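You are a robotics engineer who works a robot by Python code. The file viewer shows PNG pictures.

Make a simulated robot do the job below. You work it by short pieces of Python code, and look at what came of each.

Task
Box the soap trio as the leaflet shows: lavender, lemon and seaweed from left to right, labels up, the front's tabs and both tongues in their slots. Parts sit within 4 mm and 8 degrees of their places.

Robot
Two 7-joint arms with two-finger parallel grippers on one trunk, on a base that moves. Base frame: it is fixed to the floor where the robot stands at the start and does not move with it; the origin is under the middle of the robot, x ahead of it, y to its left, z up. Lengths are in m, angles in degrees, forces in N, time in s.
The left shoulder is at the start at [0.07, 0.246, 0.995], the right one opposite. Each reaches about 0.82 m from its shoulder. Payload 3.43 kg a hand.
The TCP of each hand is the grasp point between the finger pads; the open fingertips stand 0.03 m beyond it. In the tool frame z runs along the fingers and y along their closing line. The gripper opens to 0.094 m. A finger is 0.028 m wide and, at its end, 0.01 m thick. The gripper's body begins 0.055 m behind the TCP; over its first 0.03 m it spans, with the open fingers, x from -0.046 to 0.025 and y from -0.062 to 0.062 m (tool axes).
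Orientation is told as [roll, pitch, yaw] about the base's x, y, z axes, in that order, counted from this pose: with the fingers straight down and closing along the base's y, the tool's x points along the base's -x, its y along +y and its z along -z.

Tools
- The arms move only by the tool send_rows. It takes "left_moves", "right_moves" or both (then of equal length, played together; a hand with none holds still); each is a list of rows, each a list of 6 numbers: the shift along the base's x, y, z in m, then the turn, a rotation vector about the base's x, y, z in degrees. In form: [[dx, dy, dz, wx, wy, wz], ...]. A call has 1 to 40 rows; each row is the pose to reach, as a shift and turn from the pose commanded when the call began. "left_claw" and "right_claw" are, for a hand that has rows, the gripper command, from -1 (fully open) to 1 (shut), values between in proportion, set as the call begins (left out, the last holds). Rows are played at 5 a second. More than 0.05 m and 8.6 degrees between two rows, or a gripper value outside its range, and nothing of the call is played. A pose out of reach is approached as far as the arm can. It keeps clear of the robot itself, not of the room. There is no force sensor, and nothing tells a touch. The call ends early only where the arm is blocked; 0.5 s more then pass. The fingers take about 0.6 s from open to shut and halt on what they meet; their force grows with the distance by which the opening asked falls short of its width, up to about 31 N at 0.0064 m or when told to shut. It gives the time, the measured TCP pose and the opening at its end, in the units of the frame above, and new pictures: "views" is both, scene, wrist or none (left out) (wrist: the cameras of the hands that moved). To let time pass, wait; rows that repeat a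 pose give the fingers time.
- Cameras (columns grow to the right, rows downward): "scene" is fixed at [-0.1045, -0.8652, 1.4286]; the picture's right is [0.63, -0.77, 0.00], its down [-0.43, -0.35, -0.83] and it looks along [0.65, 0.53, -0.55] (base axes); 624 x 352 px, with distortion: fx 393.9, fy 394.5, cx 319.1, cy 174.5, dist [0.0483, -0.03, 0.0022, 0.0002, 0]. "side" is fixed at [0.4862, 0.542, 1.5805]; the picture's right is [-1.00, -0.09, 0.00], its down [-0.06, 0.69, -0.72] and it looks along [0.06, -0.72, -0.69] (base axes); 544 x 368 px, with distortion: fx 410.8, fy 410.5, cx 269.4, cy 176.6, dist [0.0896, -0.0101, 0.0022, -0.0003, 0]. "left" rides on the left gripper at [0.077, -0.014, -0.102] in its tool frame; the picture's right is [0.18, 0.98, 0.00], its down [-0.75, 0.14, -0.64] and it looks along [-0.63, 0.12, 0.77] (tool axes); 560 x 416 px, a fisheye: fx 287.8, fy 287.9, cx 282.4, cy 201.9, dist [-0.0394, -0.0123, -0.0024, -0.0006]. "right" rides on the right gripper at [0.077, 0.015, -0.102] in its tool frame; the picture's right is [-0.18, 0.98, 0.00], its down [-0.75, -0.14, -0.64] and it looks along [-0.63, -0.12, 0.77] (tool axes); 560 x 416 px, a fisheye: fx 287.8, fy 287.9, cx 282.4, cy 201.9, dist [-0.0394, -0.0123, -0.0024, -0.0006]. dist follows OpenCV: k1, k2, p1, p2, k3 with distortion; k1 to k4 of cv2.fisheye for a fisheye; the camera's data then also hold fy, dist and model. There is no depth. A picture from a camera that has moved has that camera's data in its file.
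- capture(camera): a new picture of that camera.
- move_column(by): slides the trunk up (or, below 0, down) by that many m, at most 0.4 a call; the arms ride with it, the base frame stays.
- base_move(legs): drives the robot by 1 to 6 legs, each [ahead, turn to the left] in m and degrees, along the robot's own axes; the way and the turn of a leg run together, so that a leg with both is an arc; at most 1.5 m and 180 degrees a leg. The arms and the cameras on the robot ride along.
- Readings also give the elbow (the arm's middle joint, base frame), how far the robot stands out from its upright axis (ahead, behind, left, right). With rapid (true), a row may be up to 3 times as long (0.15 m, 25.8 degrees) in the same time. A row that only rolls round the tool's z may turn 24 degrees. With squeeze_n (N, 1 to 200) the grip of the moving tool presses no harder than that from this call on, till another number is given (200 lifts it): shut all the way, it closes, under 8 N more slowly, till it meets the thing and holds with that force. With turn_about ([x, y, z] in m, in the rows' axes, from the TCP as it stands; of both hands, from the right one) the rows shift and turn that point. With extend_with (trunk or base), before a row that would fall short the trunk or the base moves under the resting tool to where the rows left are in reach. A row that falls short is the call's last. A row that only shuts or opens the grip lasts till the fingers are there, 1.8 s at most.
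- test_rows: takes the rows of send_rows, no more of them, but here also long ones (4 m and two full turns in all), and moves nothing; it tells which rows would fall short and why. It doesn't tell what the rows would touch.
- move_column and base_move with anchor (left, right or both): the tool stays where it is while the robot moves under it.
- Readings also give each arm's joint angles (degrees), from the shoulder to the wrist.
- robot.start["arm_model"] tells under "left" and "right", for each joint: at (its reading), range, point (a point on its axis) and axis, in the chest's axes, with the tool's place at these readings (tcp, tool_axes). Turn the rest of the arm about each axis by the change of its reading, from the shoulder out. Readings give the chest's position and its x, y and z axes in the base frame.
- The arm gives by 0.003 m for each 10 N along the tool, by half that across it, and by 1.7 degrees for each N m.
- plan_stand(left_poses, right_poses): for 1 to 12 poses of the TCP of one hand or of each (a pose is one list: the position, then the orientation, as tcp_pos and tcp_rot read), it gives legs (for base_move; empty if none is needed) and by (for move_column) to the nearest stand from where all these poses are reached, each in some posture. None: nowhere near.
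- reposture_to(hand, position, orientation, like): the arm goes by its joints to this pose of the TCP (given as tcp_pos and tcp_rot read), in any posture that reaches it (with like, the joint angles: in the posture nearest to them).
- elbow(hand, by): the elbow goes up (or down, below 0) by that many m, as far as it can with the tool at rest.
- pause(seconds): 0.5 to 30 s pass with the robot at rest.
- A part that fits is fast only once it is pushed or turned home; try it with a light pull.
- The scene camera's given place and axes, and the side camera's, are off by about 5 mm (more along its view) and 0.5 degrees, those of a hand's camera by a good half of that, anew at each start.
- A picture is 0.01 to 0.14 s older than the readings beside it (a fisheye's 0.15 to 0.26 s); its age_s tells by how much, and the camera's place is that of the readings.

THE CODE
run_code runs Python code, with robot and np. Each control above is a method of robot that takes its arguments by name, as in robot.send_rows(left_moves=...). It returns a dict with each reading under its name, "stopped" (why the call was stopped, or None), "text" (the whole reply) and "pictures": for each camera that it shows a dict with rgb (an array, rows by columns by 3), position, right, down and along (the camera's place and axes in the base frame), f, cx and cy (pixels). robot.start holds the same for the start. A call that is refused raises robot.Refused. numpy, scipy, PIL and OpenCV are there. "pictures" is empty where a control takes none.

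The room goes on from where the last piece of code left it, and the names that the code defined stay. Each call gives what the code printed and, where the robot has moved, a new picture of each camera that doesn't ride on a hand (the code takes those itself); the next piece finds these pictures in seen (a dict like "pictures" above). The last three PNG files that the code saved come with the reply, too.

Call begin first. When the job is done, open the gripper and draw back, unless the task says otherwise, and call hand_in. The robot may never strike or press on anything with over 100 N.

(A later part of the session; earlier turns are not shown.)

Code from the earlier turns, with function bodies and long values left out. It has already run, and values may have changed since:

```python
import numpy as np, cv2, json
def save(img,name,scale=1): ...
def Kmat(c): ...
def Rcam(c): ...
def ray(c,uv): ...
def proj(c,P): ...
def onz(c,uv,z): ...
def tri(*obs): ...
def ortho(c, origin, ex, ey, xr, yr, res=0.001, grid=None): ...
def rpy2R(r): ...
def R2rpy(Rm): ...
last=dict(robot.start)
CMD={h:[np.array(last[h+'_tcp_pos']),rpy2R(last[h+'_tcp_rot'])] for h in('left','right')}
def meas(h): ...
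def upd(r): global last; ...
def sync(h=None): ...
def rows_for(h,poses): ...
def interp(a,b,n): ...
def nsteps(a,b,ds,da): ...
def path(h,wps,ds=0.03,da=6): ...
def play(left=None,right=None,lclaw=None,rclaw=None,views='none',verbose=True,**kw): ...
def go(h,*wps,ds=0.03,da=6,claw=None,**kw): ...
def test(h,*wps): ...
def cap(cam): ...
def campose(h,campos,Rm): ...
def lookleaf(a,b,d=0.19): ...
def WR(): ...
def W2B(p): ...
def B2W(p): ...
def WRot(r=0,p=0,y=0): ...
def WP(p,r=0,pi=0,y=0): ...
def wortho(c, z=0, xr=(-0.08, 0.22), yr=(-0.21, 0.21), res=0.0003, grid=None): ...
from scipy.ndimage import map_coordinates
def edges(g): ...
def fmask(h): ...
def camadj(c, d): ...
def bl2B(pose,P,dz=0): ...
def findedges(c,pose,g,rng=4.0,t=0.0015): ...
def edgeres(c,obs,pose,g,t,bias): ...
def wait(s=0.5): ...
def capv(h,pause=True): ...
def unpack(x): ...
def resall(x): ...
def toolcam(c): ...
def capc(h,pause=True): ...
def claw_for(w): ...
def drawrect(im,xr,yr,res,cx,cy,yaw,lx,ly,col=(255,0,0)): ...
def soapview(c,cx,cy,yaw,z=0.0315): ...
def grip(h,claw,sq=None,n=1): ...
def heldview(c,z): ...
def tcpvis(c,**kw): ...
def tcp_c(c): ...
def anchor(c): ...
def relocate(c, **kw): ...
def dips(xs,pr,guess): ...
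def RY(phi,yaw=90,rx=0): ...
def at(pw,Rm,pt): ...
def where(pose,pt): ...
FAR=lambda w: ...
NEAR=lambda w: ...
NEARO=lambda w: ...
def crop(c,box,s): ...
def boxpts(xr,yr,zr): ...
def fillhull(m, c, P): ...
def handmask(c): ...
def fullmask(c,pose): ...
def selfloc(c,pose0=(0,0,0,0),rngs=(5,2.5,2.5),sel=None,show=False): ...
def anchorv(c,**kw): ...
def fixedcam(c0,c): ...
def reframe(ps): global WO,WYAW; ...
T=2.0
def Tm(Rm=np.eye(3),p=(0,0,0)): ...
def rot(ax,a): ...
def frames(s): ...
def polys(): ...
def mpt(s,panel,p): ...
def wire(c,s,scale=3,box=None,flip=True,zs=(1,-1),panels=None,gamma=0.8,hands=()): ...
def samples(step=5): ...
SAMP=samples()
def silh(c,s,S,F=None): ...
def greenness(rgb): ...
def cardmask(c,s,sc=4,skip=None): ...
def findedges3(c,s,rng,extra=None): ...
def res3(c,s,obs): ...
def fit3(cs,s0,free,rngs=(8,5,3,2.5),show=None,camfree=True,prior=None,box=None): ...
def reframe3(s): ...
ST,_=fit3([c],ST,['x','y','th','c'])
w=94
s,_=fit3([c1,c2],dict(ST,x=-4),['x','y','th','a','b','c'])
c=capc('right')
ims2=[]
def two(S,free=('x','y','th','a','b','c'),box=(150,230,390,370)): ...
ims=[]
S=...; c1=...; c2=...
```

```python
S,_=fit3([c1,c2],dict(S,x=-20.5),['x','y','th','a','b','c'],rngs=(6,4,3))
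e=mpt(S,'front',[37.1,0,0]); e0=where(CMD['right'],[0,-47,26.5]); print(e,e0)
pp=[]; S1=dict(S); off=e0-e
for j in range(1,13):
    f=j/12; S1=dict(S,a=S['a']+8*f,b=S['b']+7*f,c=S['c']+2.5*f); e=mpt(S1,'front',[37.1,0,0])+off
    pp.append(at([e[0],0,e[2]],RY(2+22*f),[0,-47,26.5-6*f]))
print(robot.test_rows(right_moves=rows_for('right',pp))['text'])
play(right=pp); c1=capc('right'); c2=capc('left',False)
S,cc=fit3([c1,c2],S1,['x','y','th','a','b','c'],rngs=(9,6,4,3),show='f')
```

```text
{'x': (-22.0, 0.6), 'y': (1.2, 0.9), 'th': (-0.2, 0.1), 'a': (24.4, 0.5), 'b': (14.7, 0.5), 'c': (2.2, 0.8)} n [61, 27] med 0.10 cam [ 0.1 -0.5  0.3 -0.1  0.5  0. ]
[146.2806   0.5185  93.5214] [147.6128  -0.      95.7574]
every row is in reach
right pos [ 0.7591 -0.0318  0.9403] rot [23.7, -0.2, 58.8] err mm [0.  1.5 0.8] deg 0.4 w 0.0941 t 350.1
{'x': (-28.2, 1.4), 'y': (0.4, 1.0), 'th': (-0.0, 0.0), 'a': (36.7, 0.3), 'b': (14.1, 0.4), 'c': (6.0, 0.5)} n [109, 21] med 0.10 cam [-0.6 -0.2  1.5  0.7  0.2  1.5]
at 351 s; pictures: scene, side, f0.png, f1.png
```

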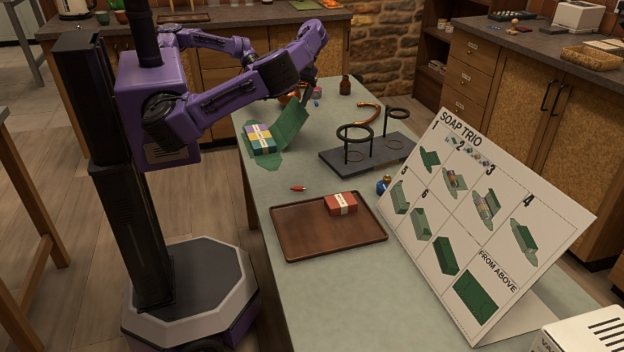

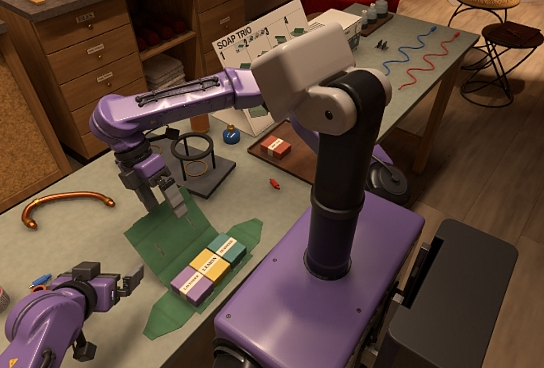

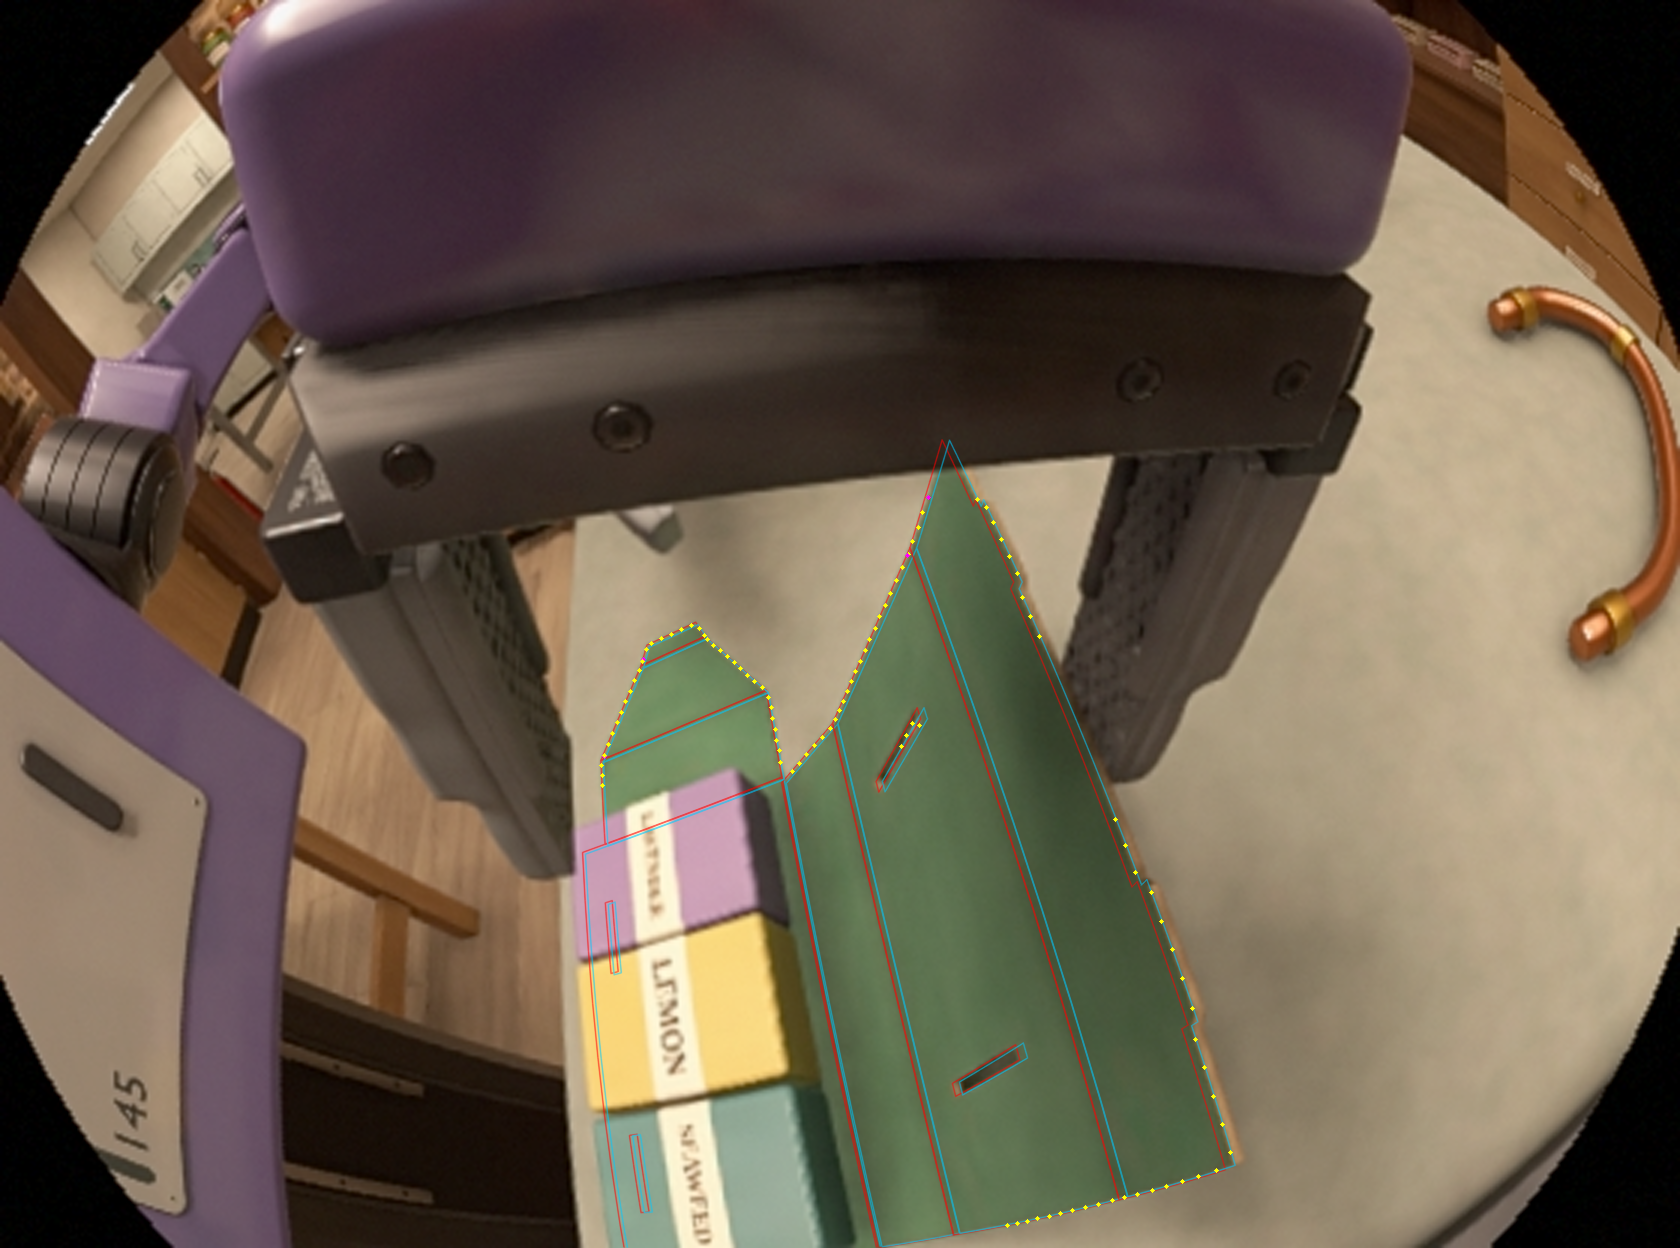

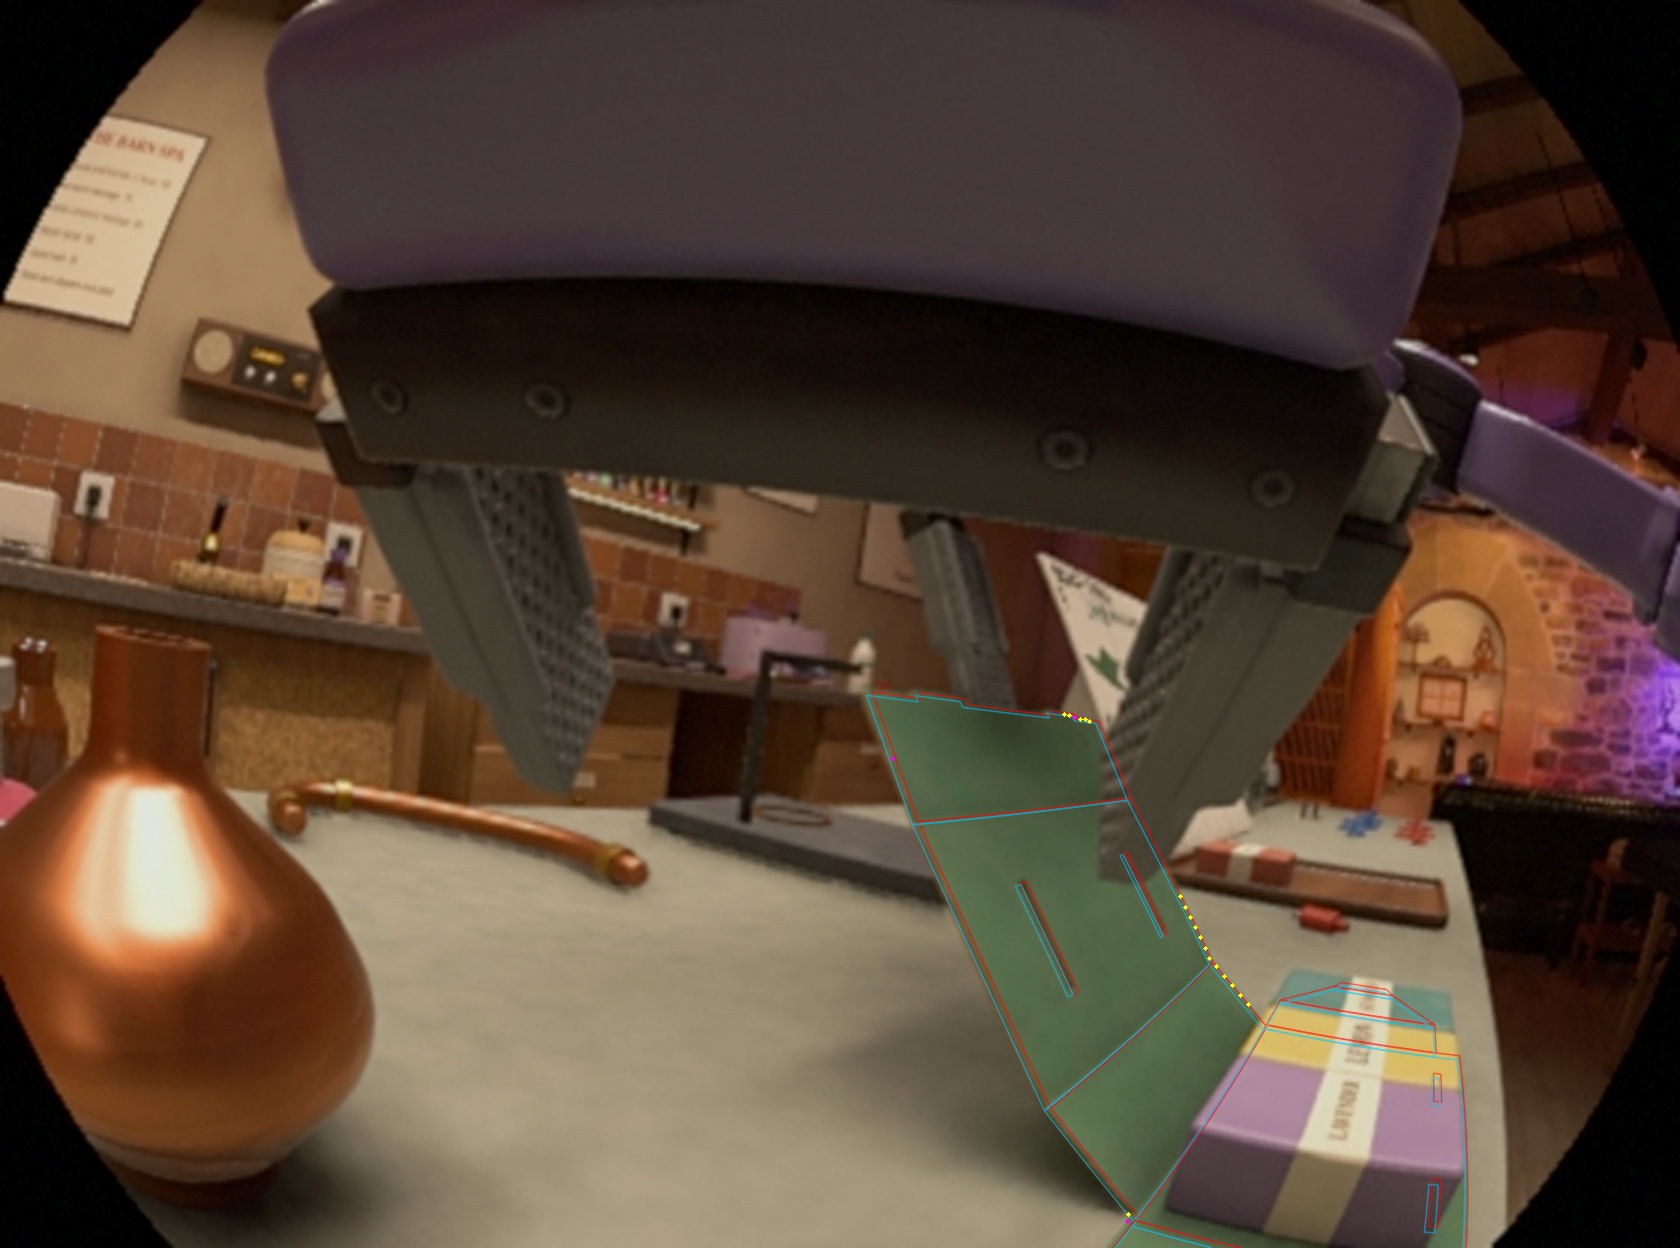

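```python
e=mpt(S,'front',[37.1,0,-1]); ps=tcp_c(cc[0]); loc=ps[1].T@(W2B(e/1e3)-ps[0])*1e3; print('edge in tool',loc)
e0=where(CMD['right'],[0,-47,26]); print(e,e0)
pp=[at(e0+np.array([2,0,-2])*j/6,RY(24+12*j/6),[0,-47,26]) for j in range(1,7)]
e1=e0+[2,0,-2]
pp+=[at(e1+np.array([2,0,-2])*j/6,RY(36),[0,-47,26-22*j/6]) for j in range(1,7)]
print(robot.test_rows(right_moves=rows_for('right',pp))['text'])
play(right=pp); c1=capc('right'); c2=capc('left',False)
S,cc=fit3([c1,c2],dict(S,a=35,b=13),['x','y','th','a','b','c'],rngs=(9,6,4,3),show='f',box=(0,130,560,416))
e=mpt(S,'front',[37.1,0,-1]); ps=tcp_c(cc[0]); loc=ps[1].T@(W2B(e/1e3)-ps[0])*1e3; print('edge in tool',loc)
```

```text
edge in tool [  0.5988 -45.1423  27.0441]
[117.2157   0.3258 118.625 ] [118.5423   0.     117.4908]
every row is in reach
right pos [ 0.7619 -0.0331  0.9244] rot [35.7, 0.1, 59.0] err mm [2.2 0.6 0.9] deg 0.3 w 0.0941 t 353.4
{'x': (-29.5, 0.7), 'y': (0.4, 0.6), 'th': (-0.3, 0.1), 'a': (37.4, 0.3), 'b': (10.1, 0.4), 'c': (6.3, 0.7)} n [106, 20] med 0.13 cam [-0.3 -0.2  1.   1.8  0.2  2.1]
edge in tool [  1.5566 -44.6863   5.5663]
at 354 s; pictures: scene, side, f0.png, f1.png
```

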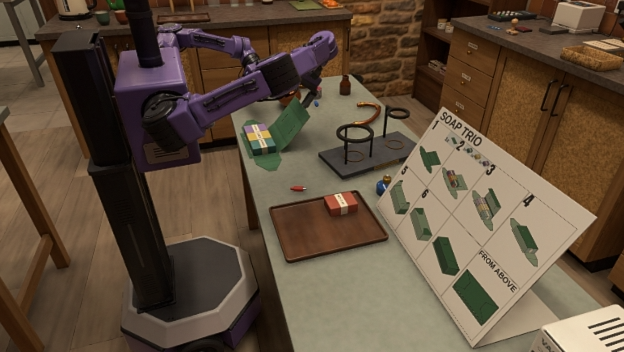

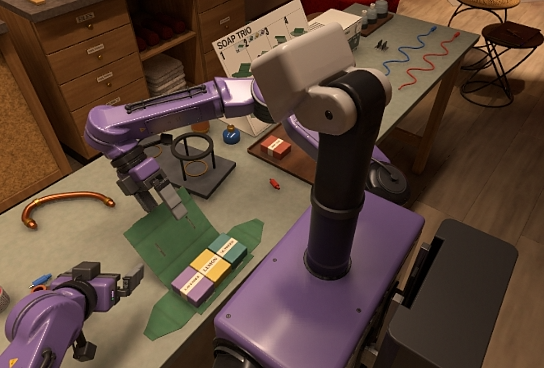

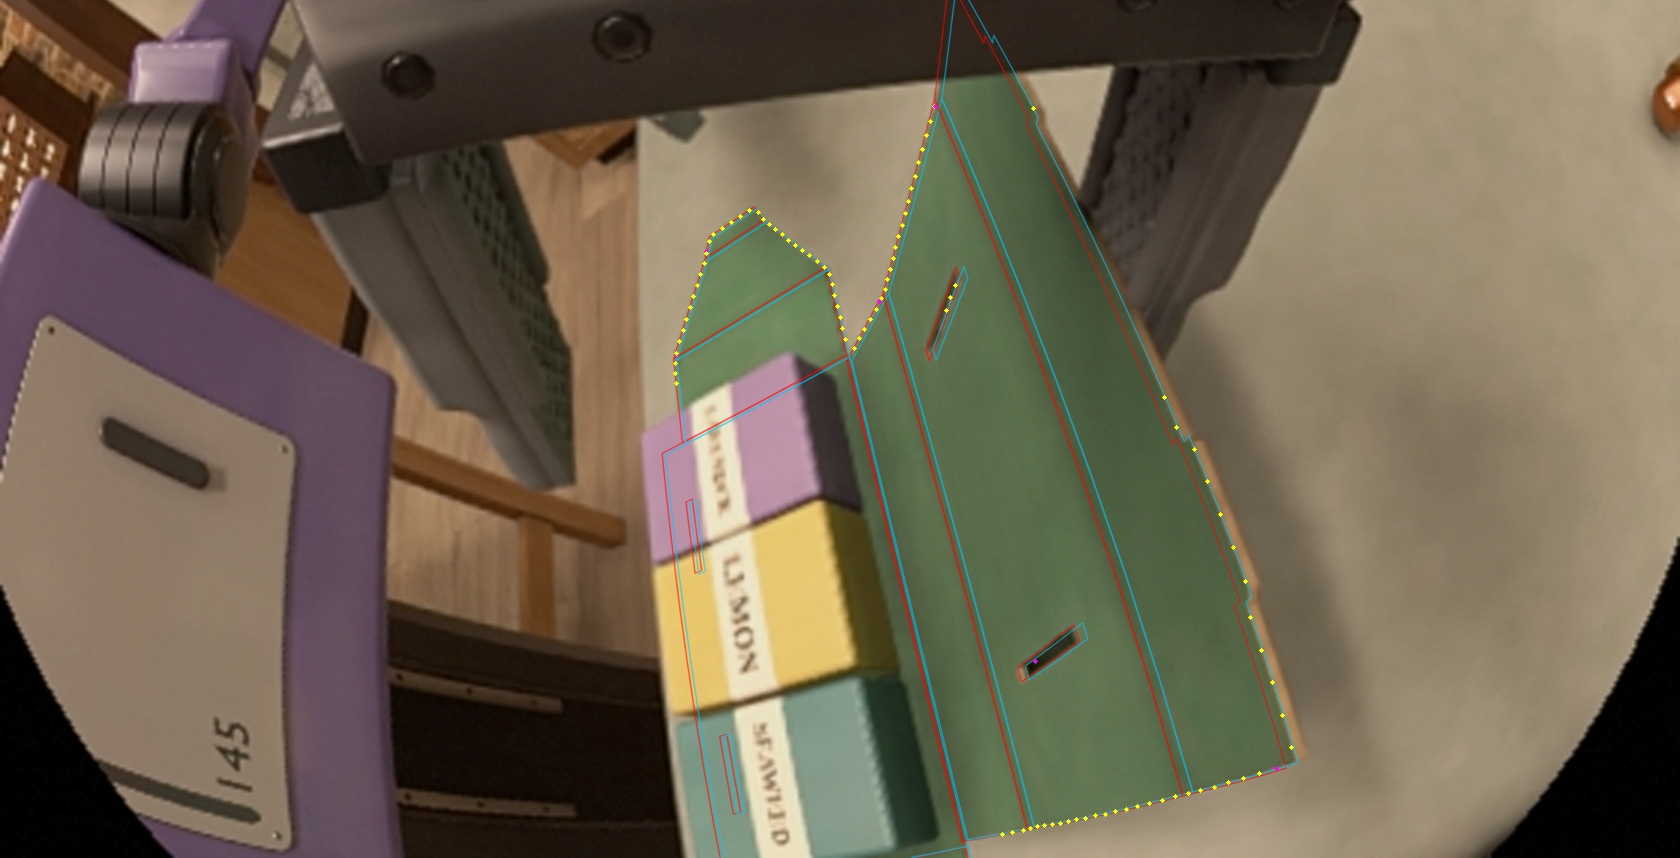

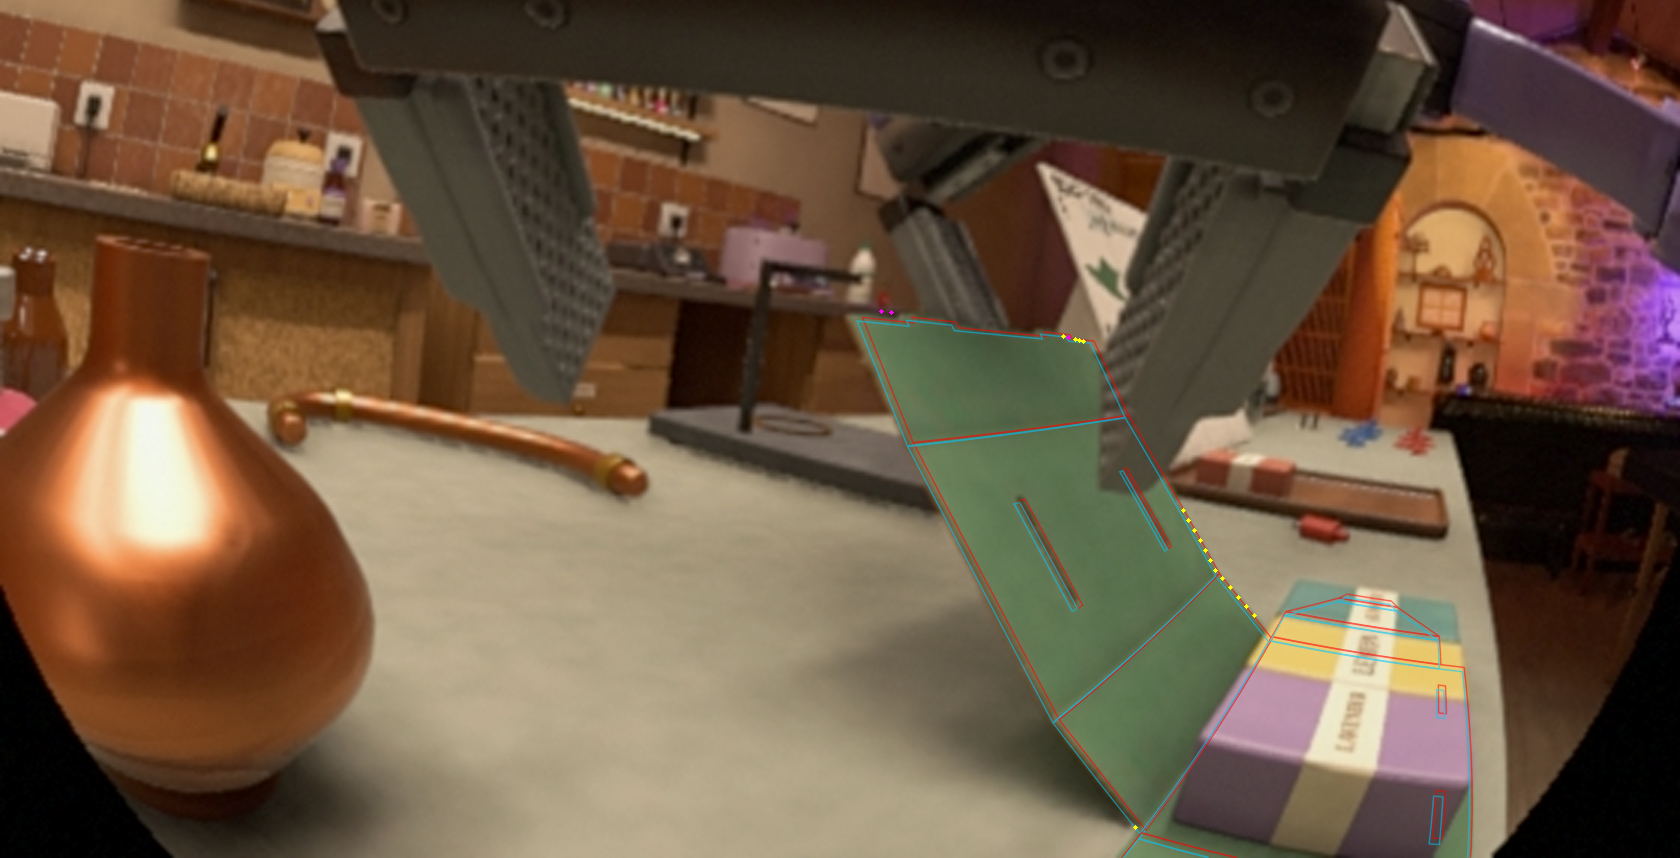

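```python
# edge model: boundary of the green face
def silh(c,s,S,F=None):
    F=F or frames(s); C=B2W(c['position'])*1e3
    M=np.array([F[k] for k,_,_,_ in S]); p=np.array([x[1] for x in S]); n=np.array([x[2] for x in S]); t=np.array([x[3] for x in S])
    P=M[:,:3,3]+M[:,:3,0]*p[:,:1]+M[:,:3,1]*p[:,1:]; N=M[:,:3,0]*n[:,:1]+M[:,:3,1]*n[:,1:]; Tg=M[:,:3,0]*t[:,:1]+M[:,:3,1]*t[:,1:]; Z=M[:,:3,2]
    v=C-P; zs=np.sign(np.sum(v*Z,1))*np.where((np.sum(v*N,1)>0)&(N[:,2]<0.25),-1,1)
    return P+Z*zs[:,None]*T/2,N,Tg
pad=where(CMD['right'],[0,-47,26])
for ww in (74,54,34,16):
    go('right',at(pad,RY(36),[0,-ww/2,26]),ds=0.005,verbose=False); grip('right',claw_for(ww/1e3),verbose=False) if False else play(right=[tuple(CMD['right'])],rclaw=claw_for(ww/1e3),verbose=False)
c1=capc('right'); save(c1['rgb'][::-1,::-1],'a.png',2)
go('right',at(pad,RY(36),[0,-1,26]),ds=0.004,verbose=False); grip('right',1,25)
c1=capc('right'); c2=capc('left',False)
S,cc=fit3([c1,c2],S,['x','y','th','a','b','c'],rngs=(6,4,3),show='f',box=(0,130,560,416))
def intool(c,p):
    ps=tcp_c(c); return ps[1].T@(W2B(np.array(p)/1e3)-ps[0])*1e3
print('edge',intool(cc[0],mpt(S,'front',[37.1,0,0])),'crease',intool(cc[0],mpt(S,'front',[0,0,0])))
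```

```text
right pos [ 0.7912 -0.0513  0.8957] rot [36.3, 0.2, 58.9] err mm [-0.3  1.6 -0.7] deg 0.4 w 0.0009 t 361.5
{'x': (-33.4, 1.1), 'y': (4.0, 1.0), 'th': (0.1, 0.2), 'a': (35.5, 1.2), 'b': (10.9, 1.5), 'c': (6.3, 60.0)} n [33, 13] med 0.09 cam [ 0.1 -0.2  3.1 -0.1  0.1 -0.1]
edge [-4.122  -0.8195  9.5876] crease [-4.2212 -0.101  46.6817]
at 362 s; pictures: scene, side, a.png, f0.png, f1.png
```

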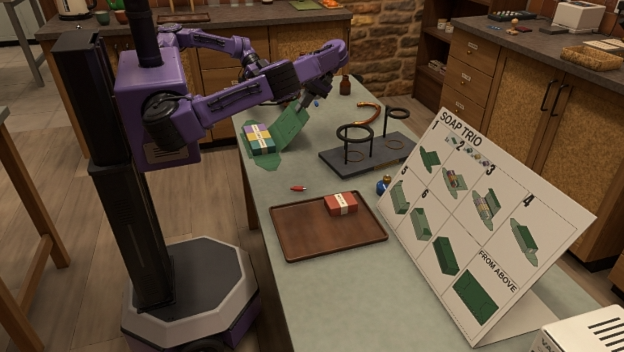

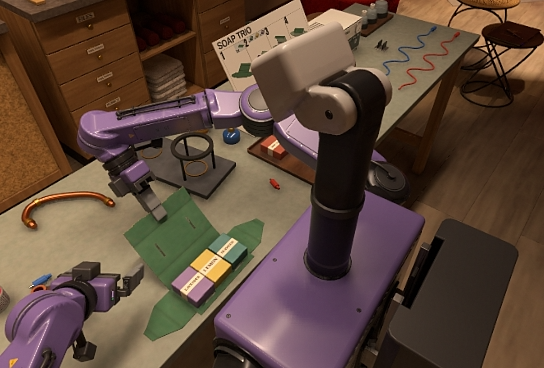

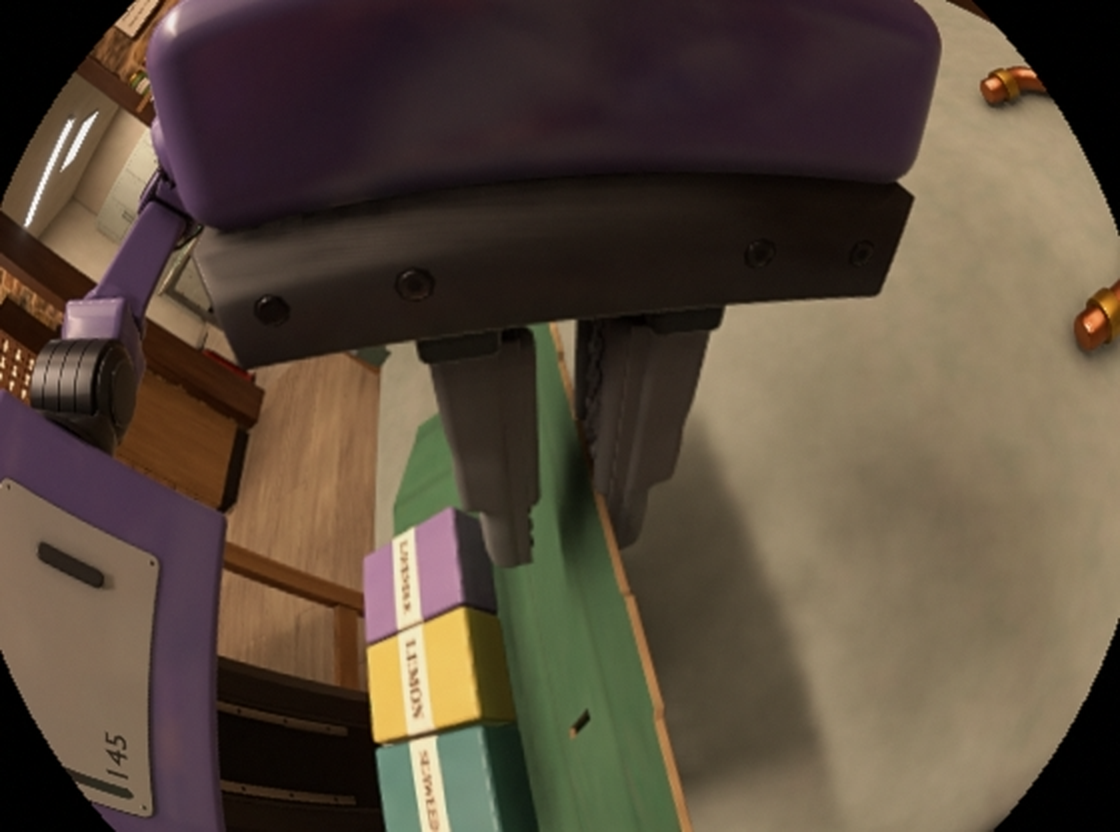

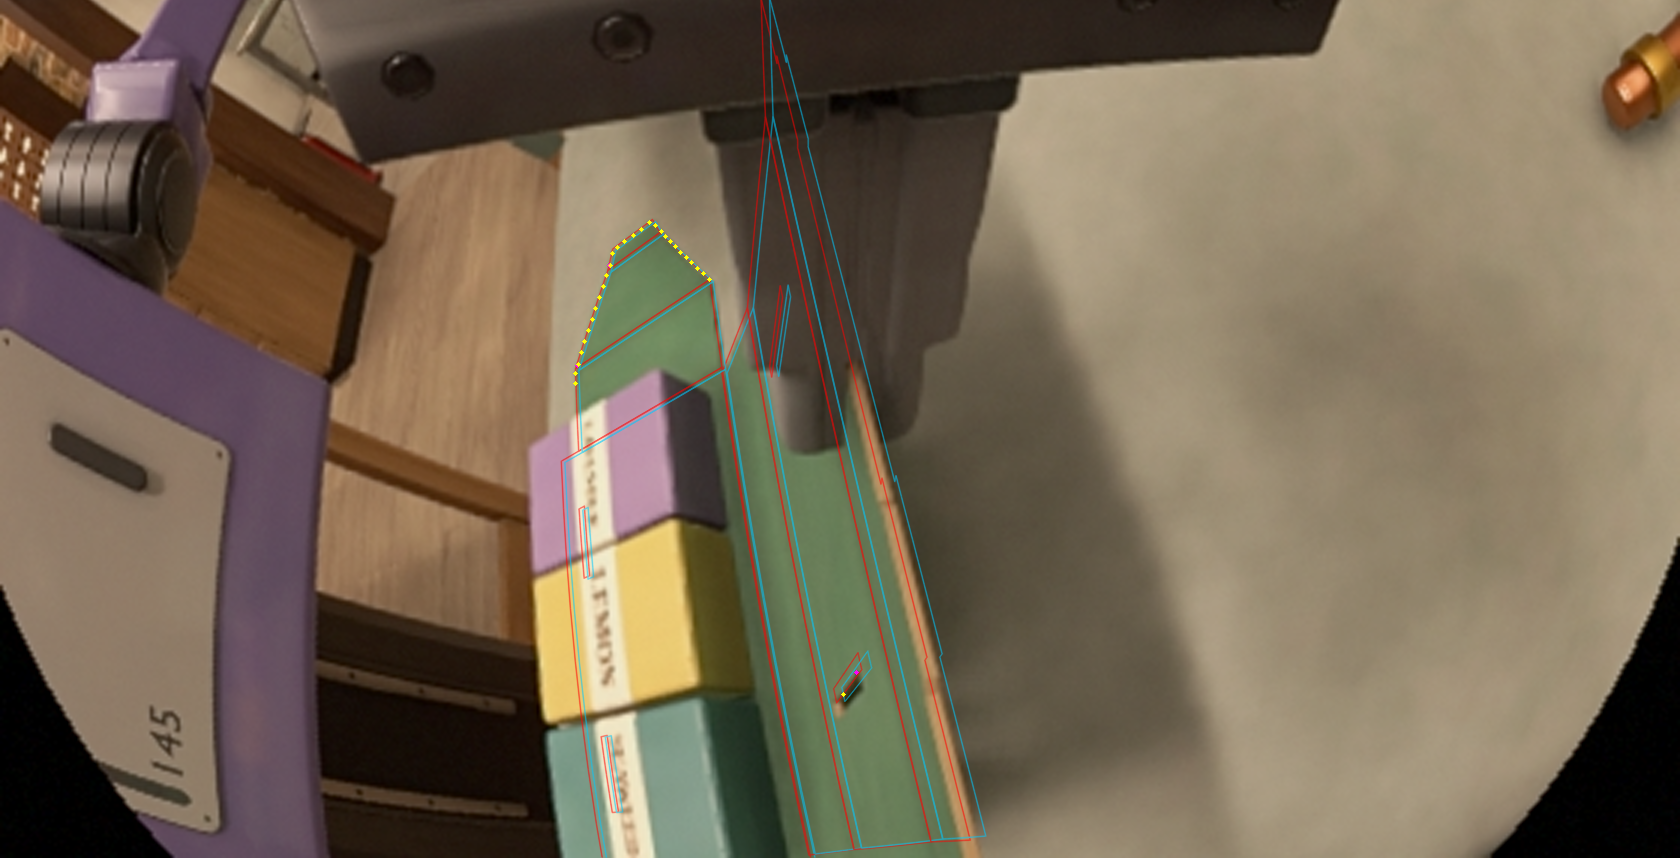

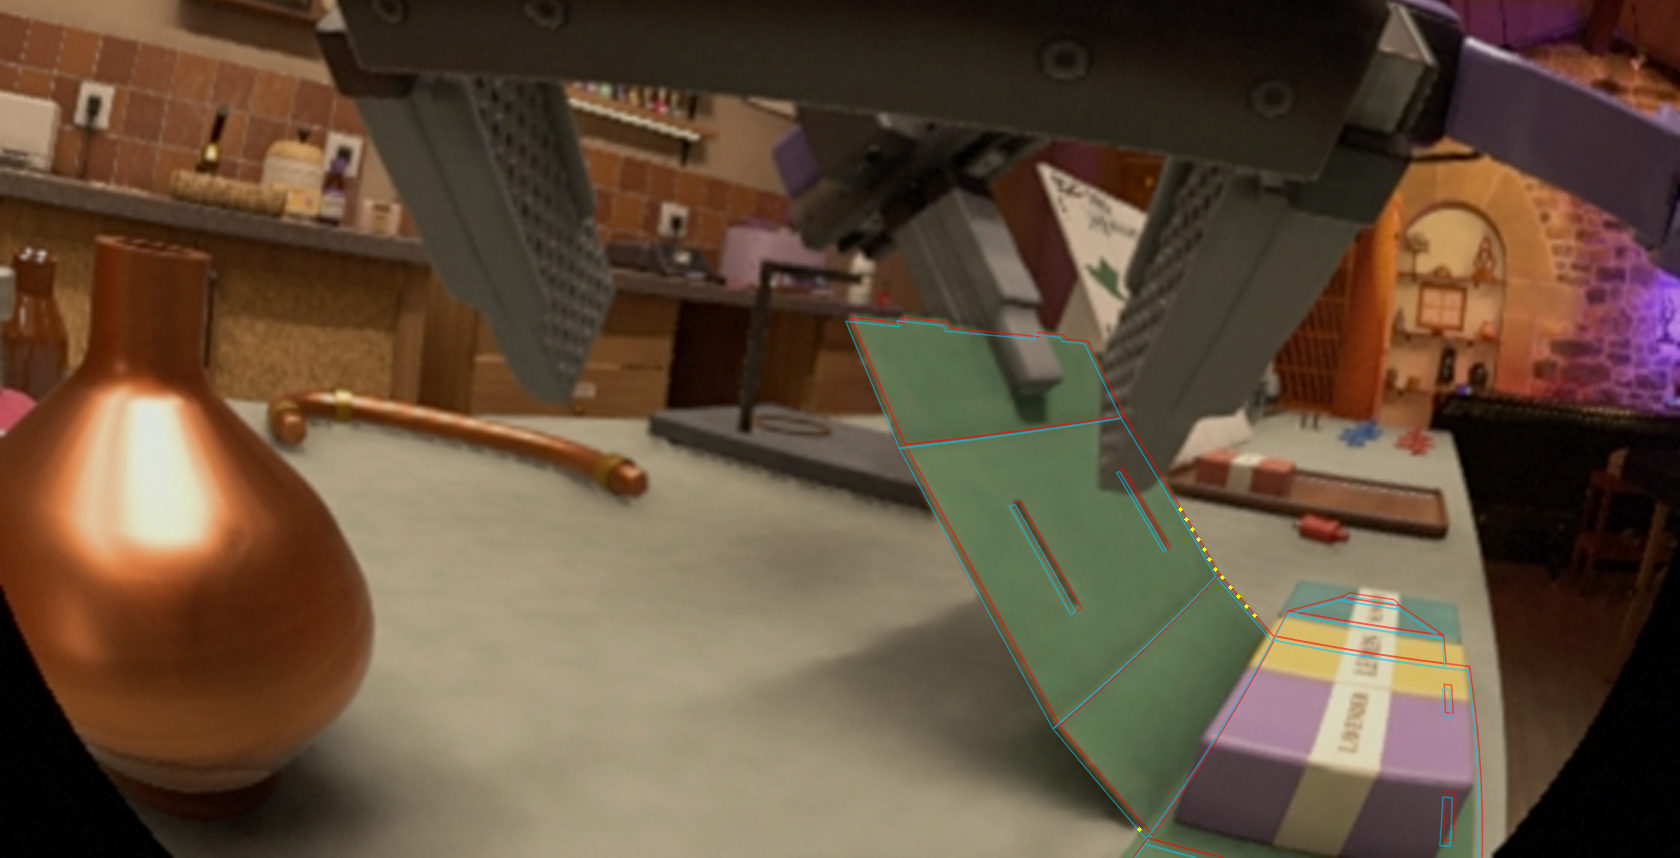

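```python
def findedges3(c,s,rng,extra=None):
    f=c['rgb'].astype(float); gn=greenness(c['rgb']); ch=-cv2.GaussianBlur(gn,(0,0),0.6)*100; H,Wd=ch.shape
    M=fullmask(c,(s['x'],s['y'],s['th'],s['z'])); cm=cardmask(c,s)
    P,N,Tg=silh(c,s,SAMP); U0=proj(c,W2B(P/1e3)); U1=proj(c,W2B((P+Tg)/1e3)); U2=proj(c,W2B((P+N)/1e3)); out=[]
    ss=np.arange(-rng-1,rng+1.01,0.25); Rr=f[...,0]
    for i,(u0,u1,u2) in enumerate(zip(U0,U1,U2)):
        if not(rng+4<u0[0]<Wd-rng-4 and rng+4<u0[1]<H-rng-4): continue
        if c['model']=='fisheye' and np.hypot(u0[0]-c['cx'],u0[1]-c['cy'])>285: continue
        tg=(u1-u0)/np.linalg.norm(u1-u0); nn=np.array([-tg[1],tg[0]]); q=nn@(u2-u0)
        if abs(q)<0.12: continue
        nn*=np.sign(q); o=np.round((u0+2.0*nn+0.5)*4).astype(int)
        if cm[o[1],o[0]]: continue
        pts=u0+ss[:,None]*nn
        if M[np.round(pts[:,1]).astype(int),np.round(pts[:,0]).astype(int)].any(): continue
        def peak(chn,sign=1):
            pr=np.mean([map_coordinates(chn,(pts+k*tg)[:,::-1].T,order=1) for k in(-1,0,1)],0)
            gr=sign*np.convolve(np.gradient(pr),np.ones(5)/5,'same'); gr[:4]=0; gr[-4:]=0; return gr
        def cen(gr,j):
            sl=slice(max(0,j-5),j+6); wv=np.maximum(gr[sl]-0.4*gr[j],0); return (ss[sl]*wv).sum()/wv.sum()
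        gr=peak(ch); j=np.argmax(gr)
        if gr[j]<1.3: continue
        s_=cen(gr,j)
        g2=peak(Rr); g2[abs(ss-s_)>1.5]=0; j2=np.argmax(g2)
        if g2[j2]>4: s_=cen(g2,j2)
        u=u0+s_*nn
        g_in=map_coordinates(gn,(u-2.5*nn)[::-1,None],order=1)[0]
        if g_in<0.08: continue
        out.append((i,u))
    return out
S,cc=fit3([c1,c2],dict(S,x=-30,y=0.5,th=-0.2),['x','y','th','a','b','c'],rngs=(6,4,3),prior={'x':0.3,'y':0.5})
print('edge',intool(cc[0],mpt(S,'front',[37.1,0,0])),'crease',intool(cc[0],mpt(S,'front',[0,0,0])))
save(ortho(toolcam(c1),[0,0.001,0],[1,0,0],[0,0,1],(-0.03,0.1),(-0.02,0.07),0.00012,0.005),'a.png')
```

```text
{'x': (-30.4, 0.6), 'y': (0.5, 0.6), 'th': (0.5, 0.1), 'a': (37.3, 0.5), 'b': (9.0, 0.6), 'c': (6.8, 0.9)} n [38, 62] med 0.14 cam [-0.1 -0.8  1.1  0.2  1.8 -0.6]
edge [-2.3569 -0.6815  5.9837] crease [-2.306  -0.1932 43.0817]
at 362 s; pictures: a.png
```

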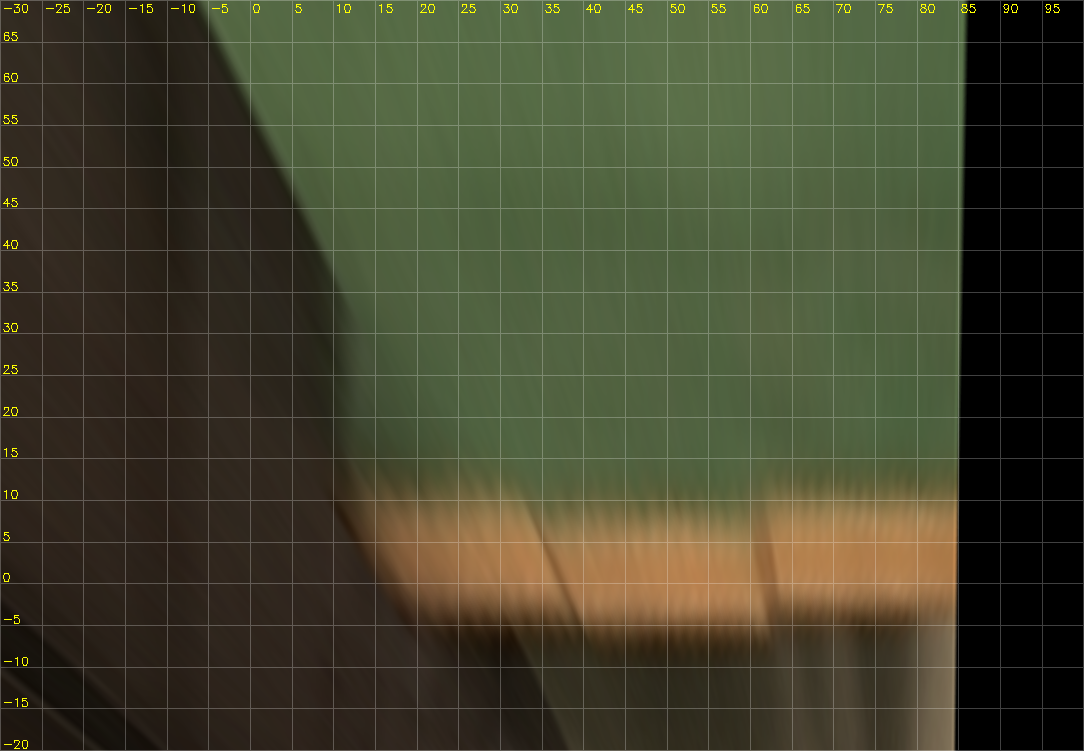

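```python
CR=[0,0,43]; cr=where(CMD['right'],CR); print(cr)
def arc(p0,p1,step=3): 
    n=max(1,int(np.ceil(abs(p1-p0)/step))); return [p0+(p1-p0)*j/n for j in range(1,n+1)]
print(robot.test_rows(right_moves=rows_for('right',[at(cr,RY(p),CR) for p in arc(36,-70,5)]))['text'])
play(right=[at(cr,RY(p),CR) for p in arc(36,-18)])
c1=capc('right'); c2=capc('left',False)
S,cc=fit3([c1,c2],dict(S,c=60),['x','y','th','a','b','c'],rngs=(8,6,4,3),show='f',box=(0,130,560,416))
print('crease',intool(cc[0],mpt(S,'front',[0,0,0])),last['right_joint angles'])
```

```text
[98.8097  0.     82.5269]
every row is in reach
right pos [ 0.7573 -0.0328  0.9044] rot [-17.9, 0.0, 58.6] err mm [-1.2  0.2  1.9] deg 0.3 w 0.001 t 366.0
{'x': (-28.0, 0.6), 'y': (-1.1, 0.6), 'th': (0.3, 0.1), 'a': (34.0, 0.3), 'b': (14.0, 0.4), 'c': (59.7, 0.6)} n [53, 54] med 0.14 cam [-0.2 -0.2  0.4  3.2  0.2  0.5]
crease [-0.2191 -1.2876 43.3789] [120.6, 24.7, 76.6, 112.1, -53.7, -94.2, 24.2]
at 367 s; pictures: scene, side, f0.png, f1.png
```

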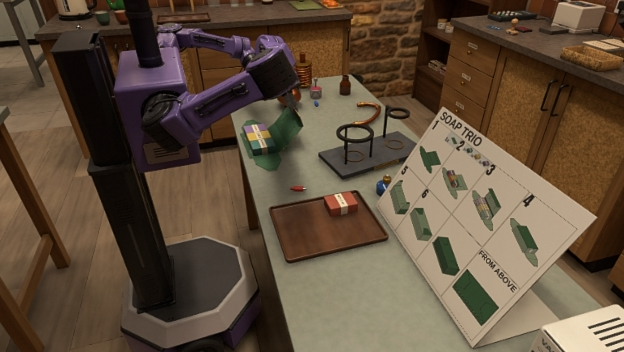

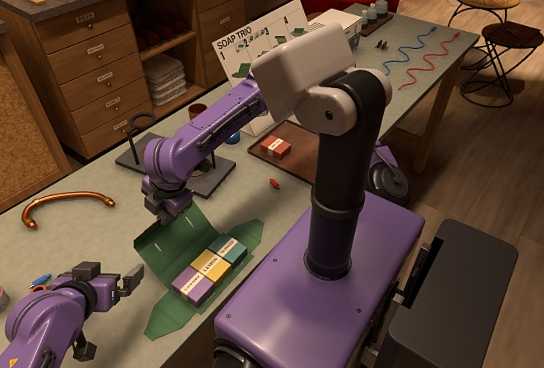

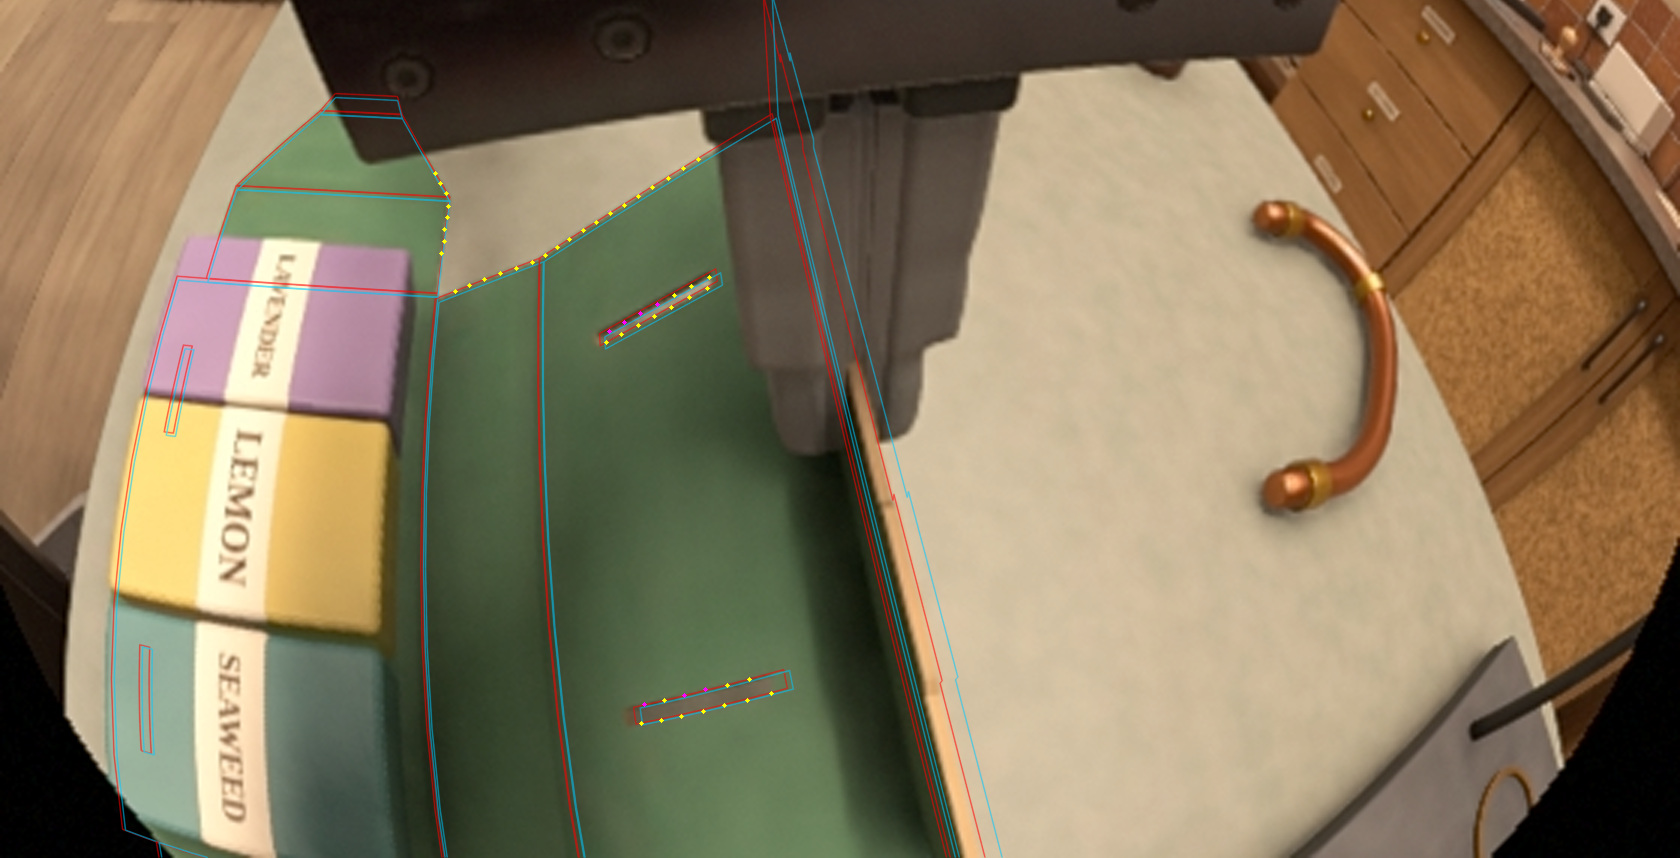

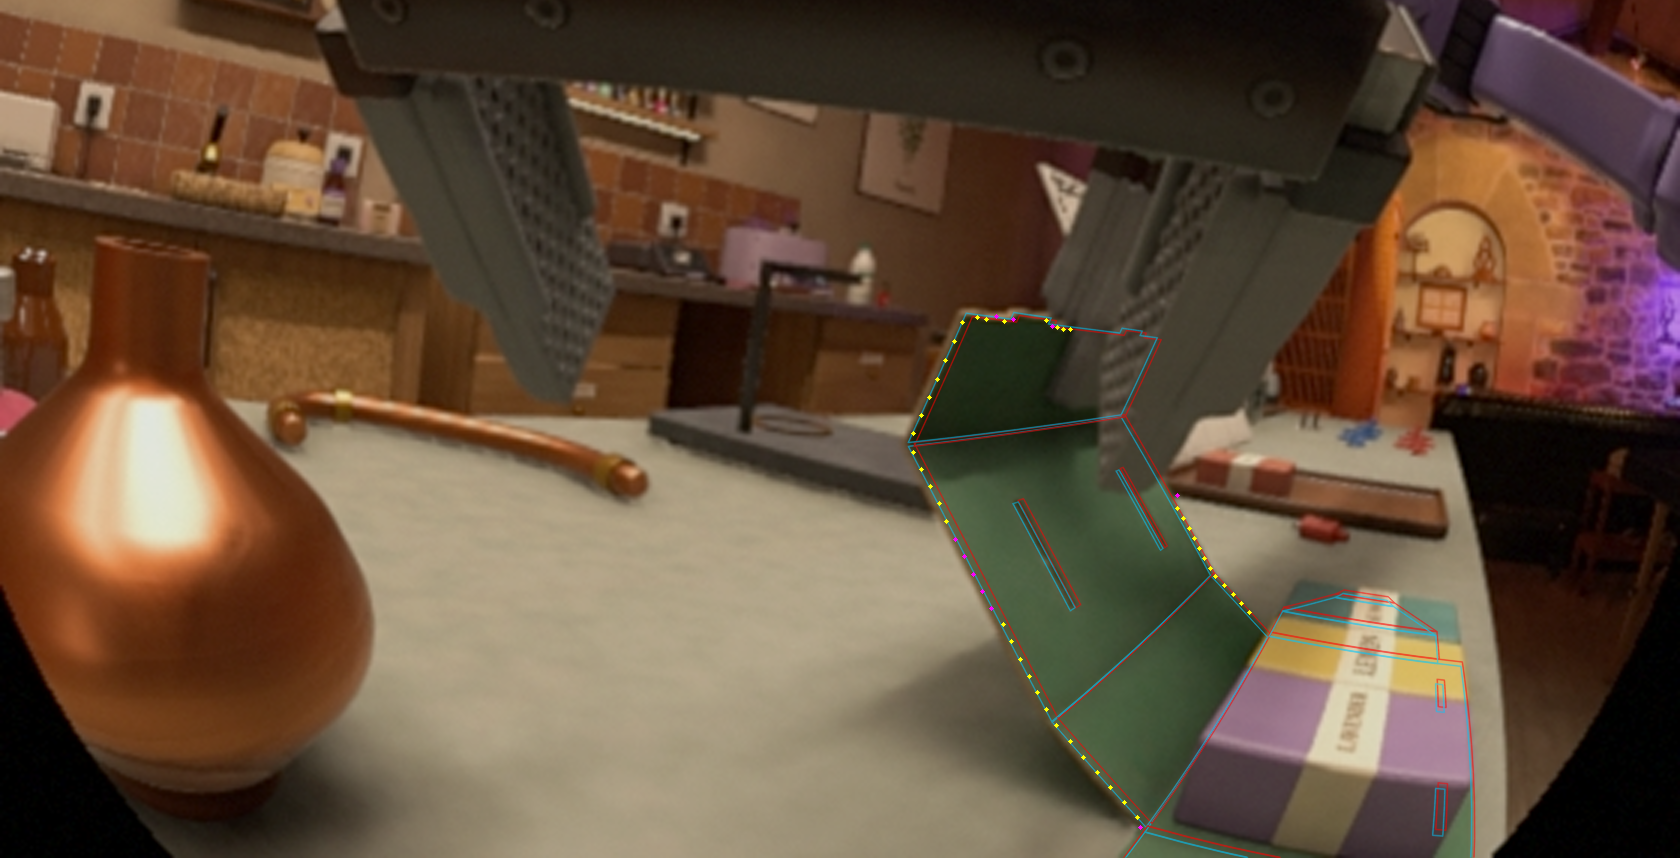

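```python
play(right=[at(cr,RY(p),CR) for p in arc(-18,-64)])
c1=capc('right'); c2=capc('left',False)
S,cc=fit3([c1,c2],dict(S,c=106),['x','y','th','a','b','c'],rngs=(8,6,4,3)); Smax=dict(S)
def frontpose(s,off=np.zeros(3),CRt=None):
    p=mpt(s,'front',[0,0,0])+off; return at([p[0],0,p[2]],RY(90-(s['a']+s['b']+s['c'])),CRt or CR)
def lerpS(s0,s1,n): return [{k:s0[k]+(s1[k]-s0[k])*j/n for k in s0} for j in range(1,n+1)]
off=cr-mpt(S,'front',[0,0,0]); print(off,90-(S['a']+S['b']+S['c']))
S1=dict(S,a=20,b=0,c=88)
play(right=[frontpose(s,off) for s in lerpS(S,S1,14)])
grip('right',claw_for(0.03))
c1=capc('right'); c2=capc('left',False)
S,cc=fit3([c1,c2],S1,['x','y','th','a','b','c'],rngs=(10,8,6,4,3),show='f',box=(0,130,560,416))
```

```text
right pos [ 0.7359 -0.0177  0.8822] rot [-64.0, -0.1, 59.0] err mm [-0.9  2.2  1.7] deg 0.1 w 0.001 t 370.3
{'x': (-31.5, 1.8), 'y': (-0.7, 1.0), 'th': (0.7, 0.1), 'a': (34.0, 0.5), 'b': (13.4, 0.7), 'c': (106.3, 0.4)} n [28, 48] med 0.20 cam [-0.6  0.1  0.4  0.8 -0.1  0.4]
[ 1.1914 -0.9657 -0.7895] -63.69303969335746
right pos [ 0.7819 -0.0448  0.8631] rot [-17.6, 0.1, 59.2] err mm [1.2 1.6 1.4] deg 0.5 w 0.001 t 374.2
right pos [ 0.7821 -0.0447  0.8629] rot [-17.8, -0.1, 59.1] err mm [1.4 1.7 1.2] deg 0.3 w 0.0301 t 374.7
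{'x': (-30.8, 0.7), 'y': (-1.2, 0.7), 'th': (0.4, 0.2), 'a': (19.3, 0.5), 'b': (1.2, 0.6), 'c': (73.3, 0.7)} n [21, 75] med 0.18 cam [-0.2 -0.2 -2.   0.2  2.9  1.4]
at 375 s; pictures: scene, side, f0.png, f1.png
```

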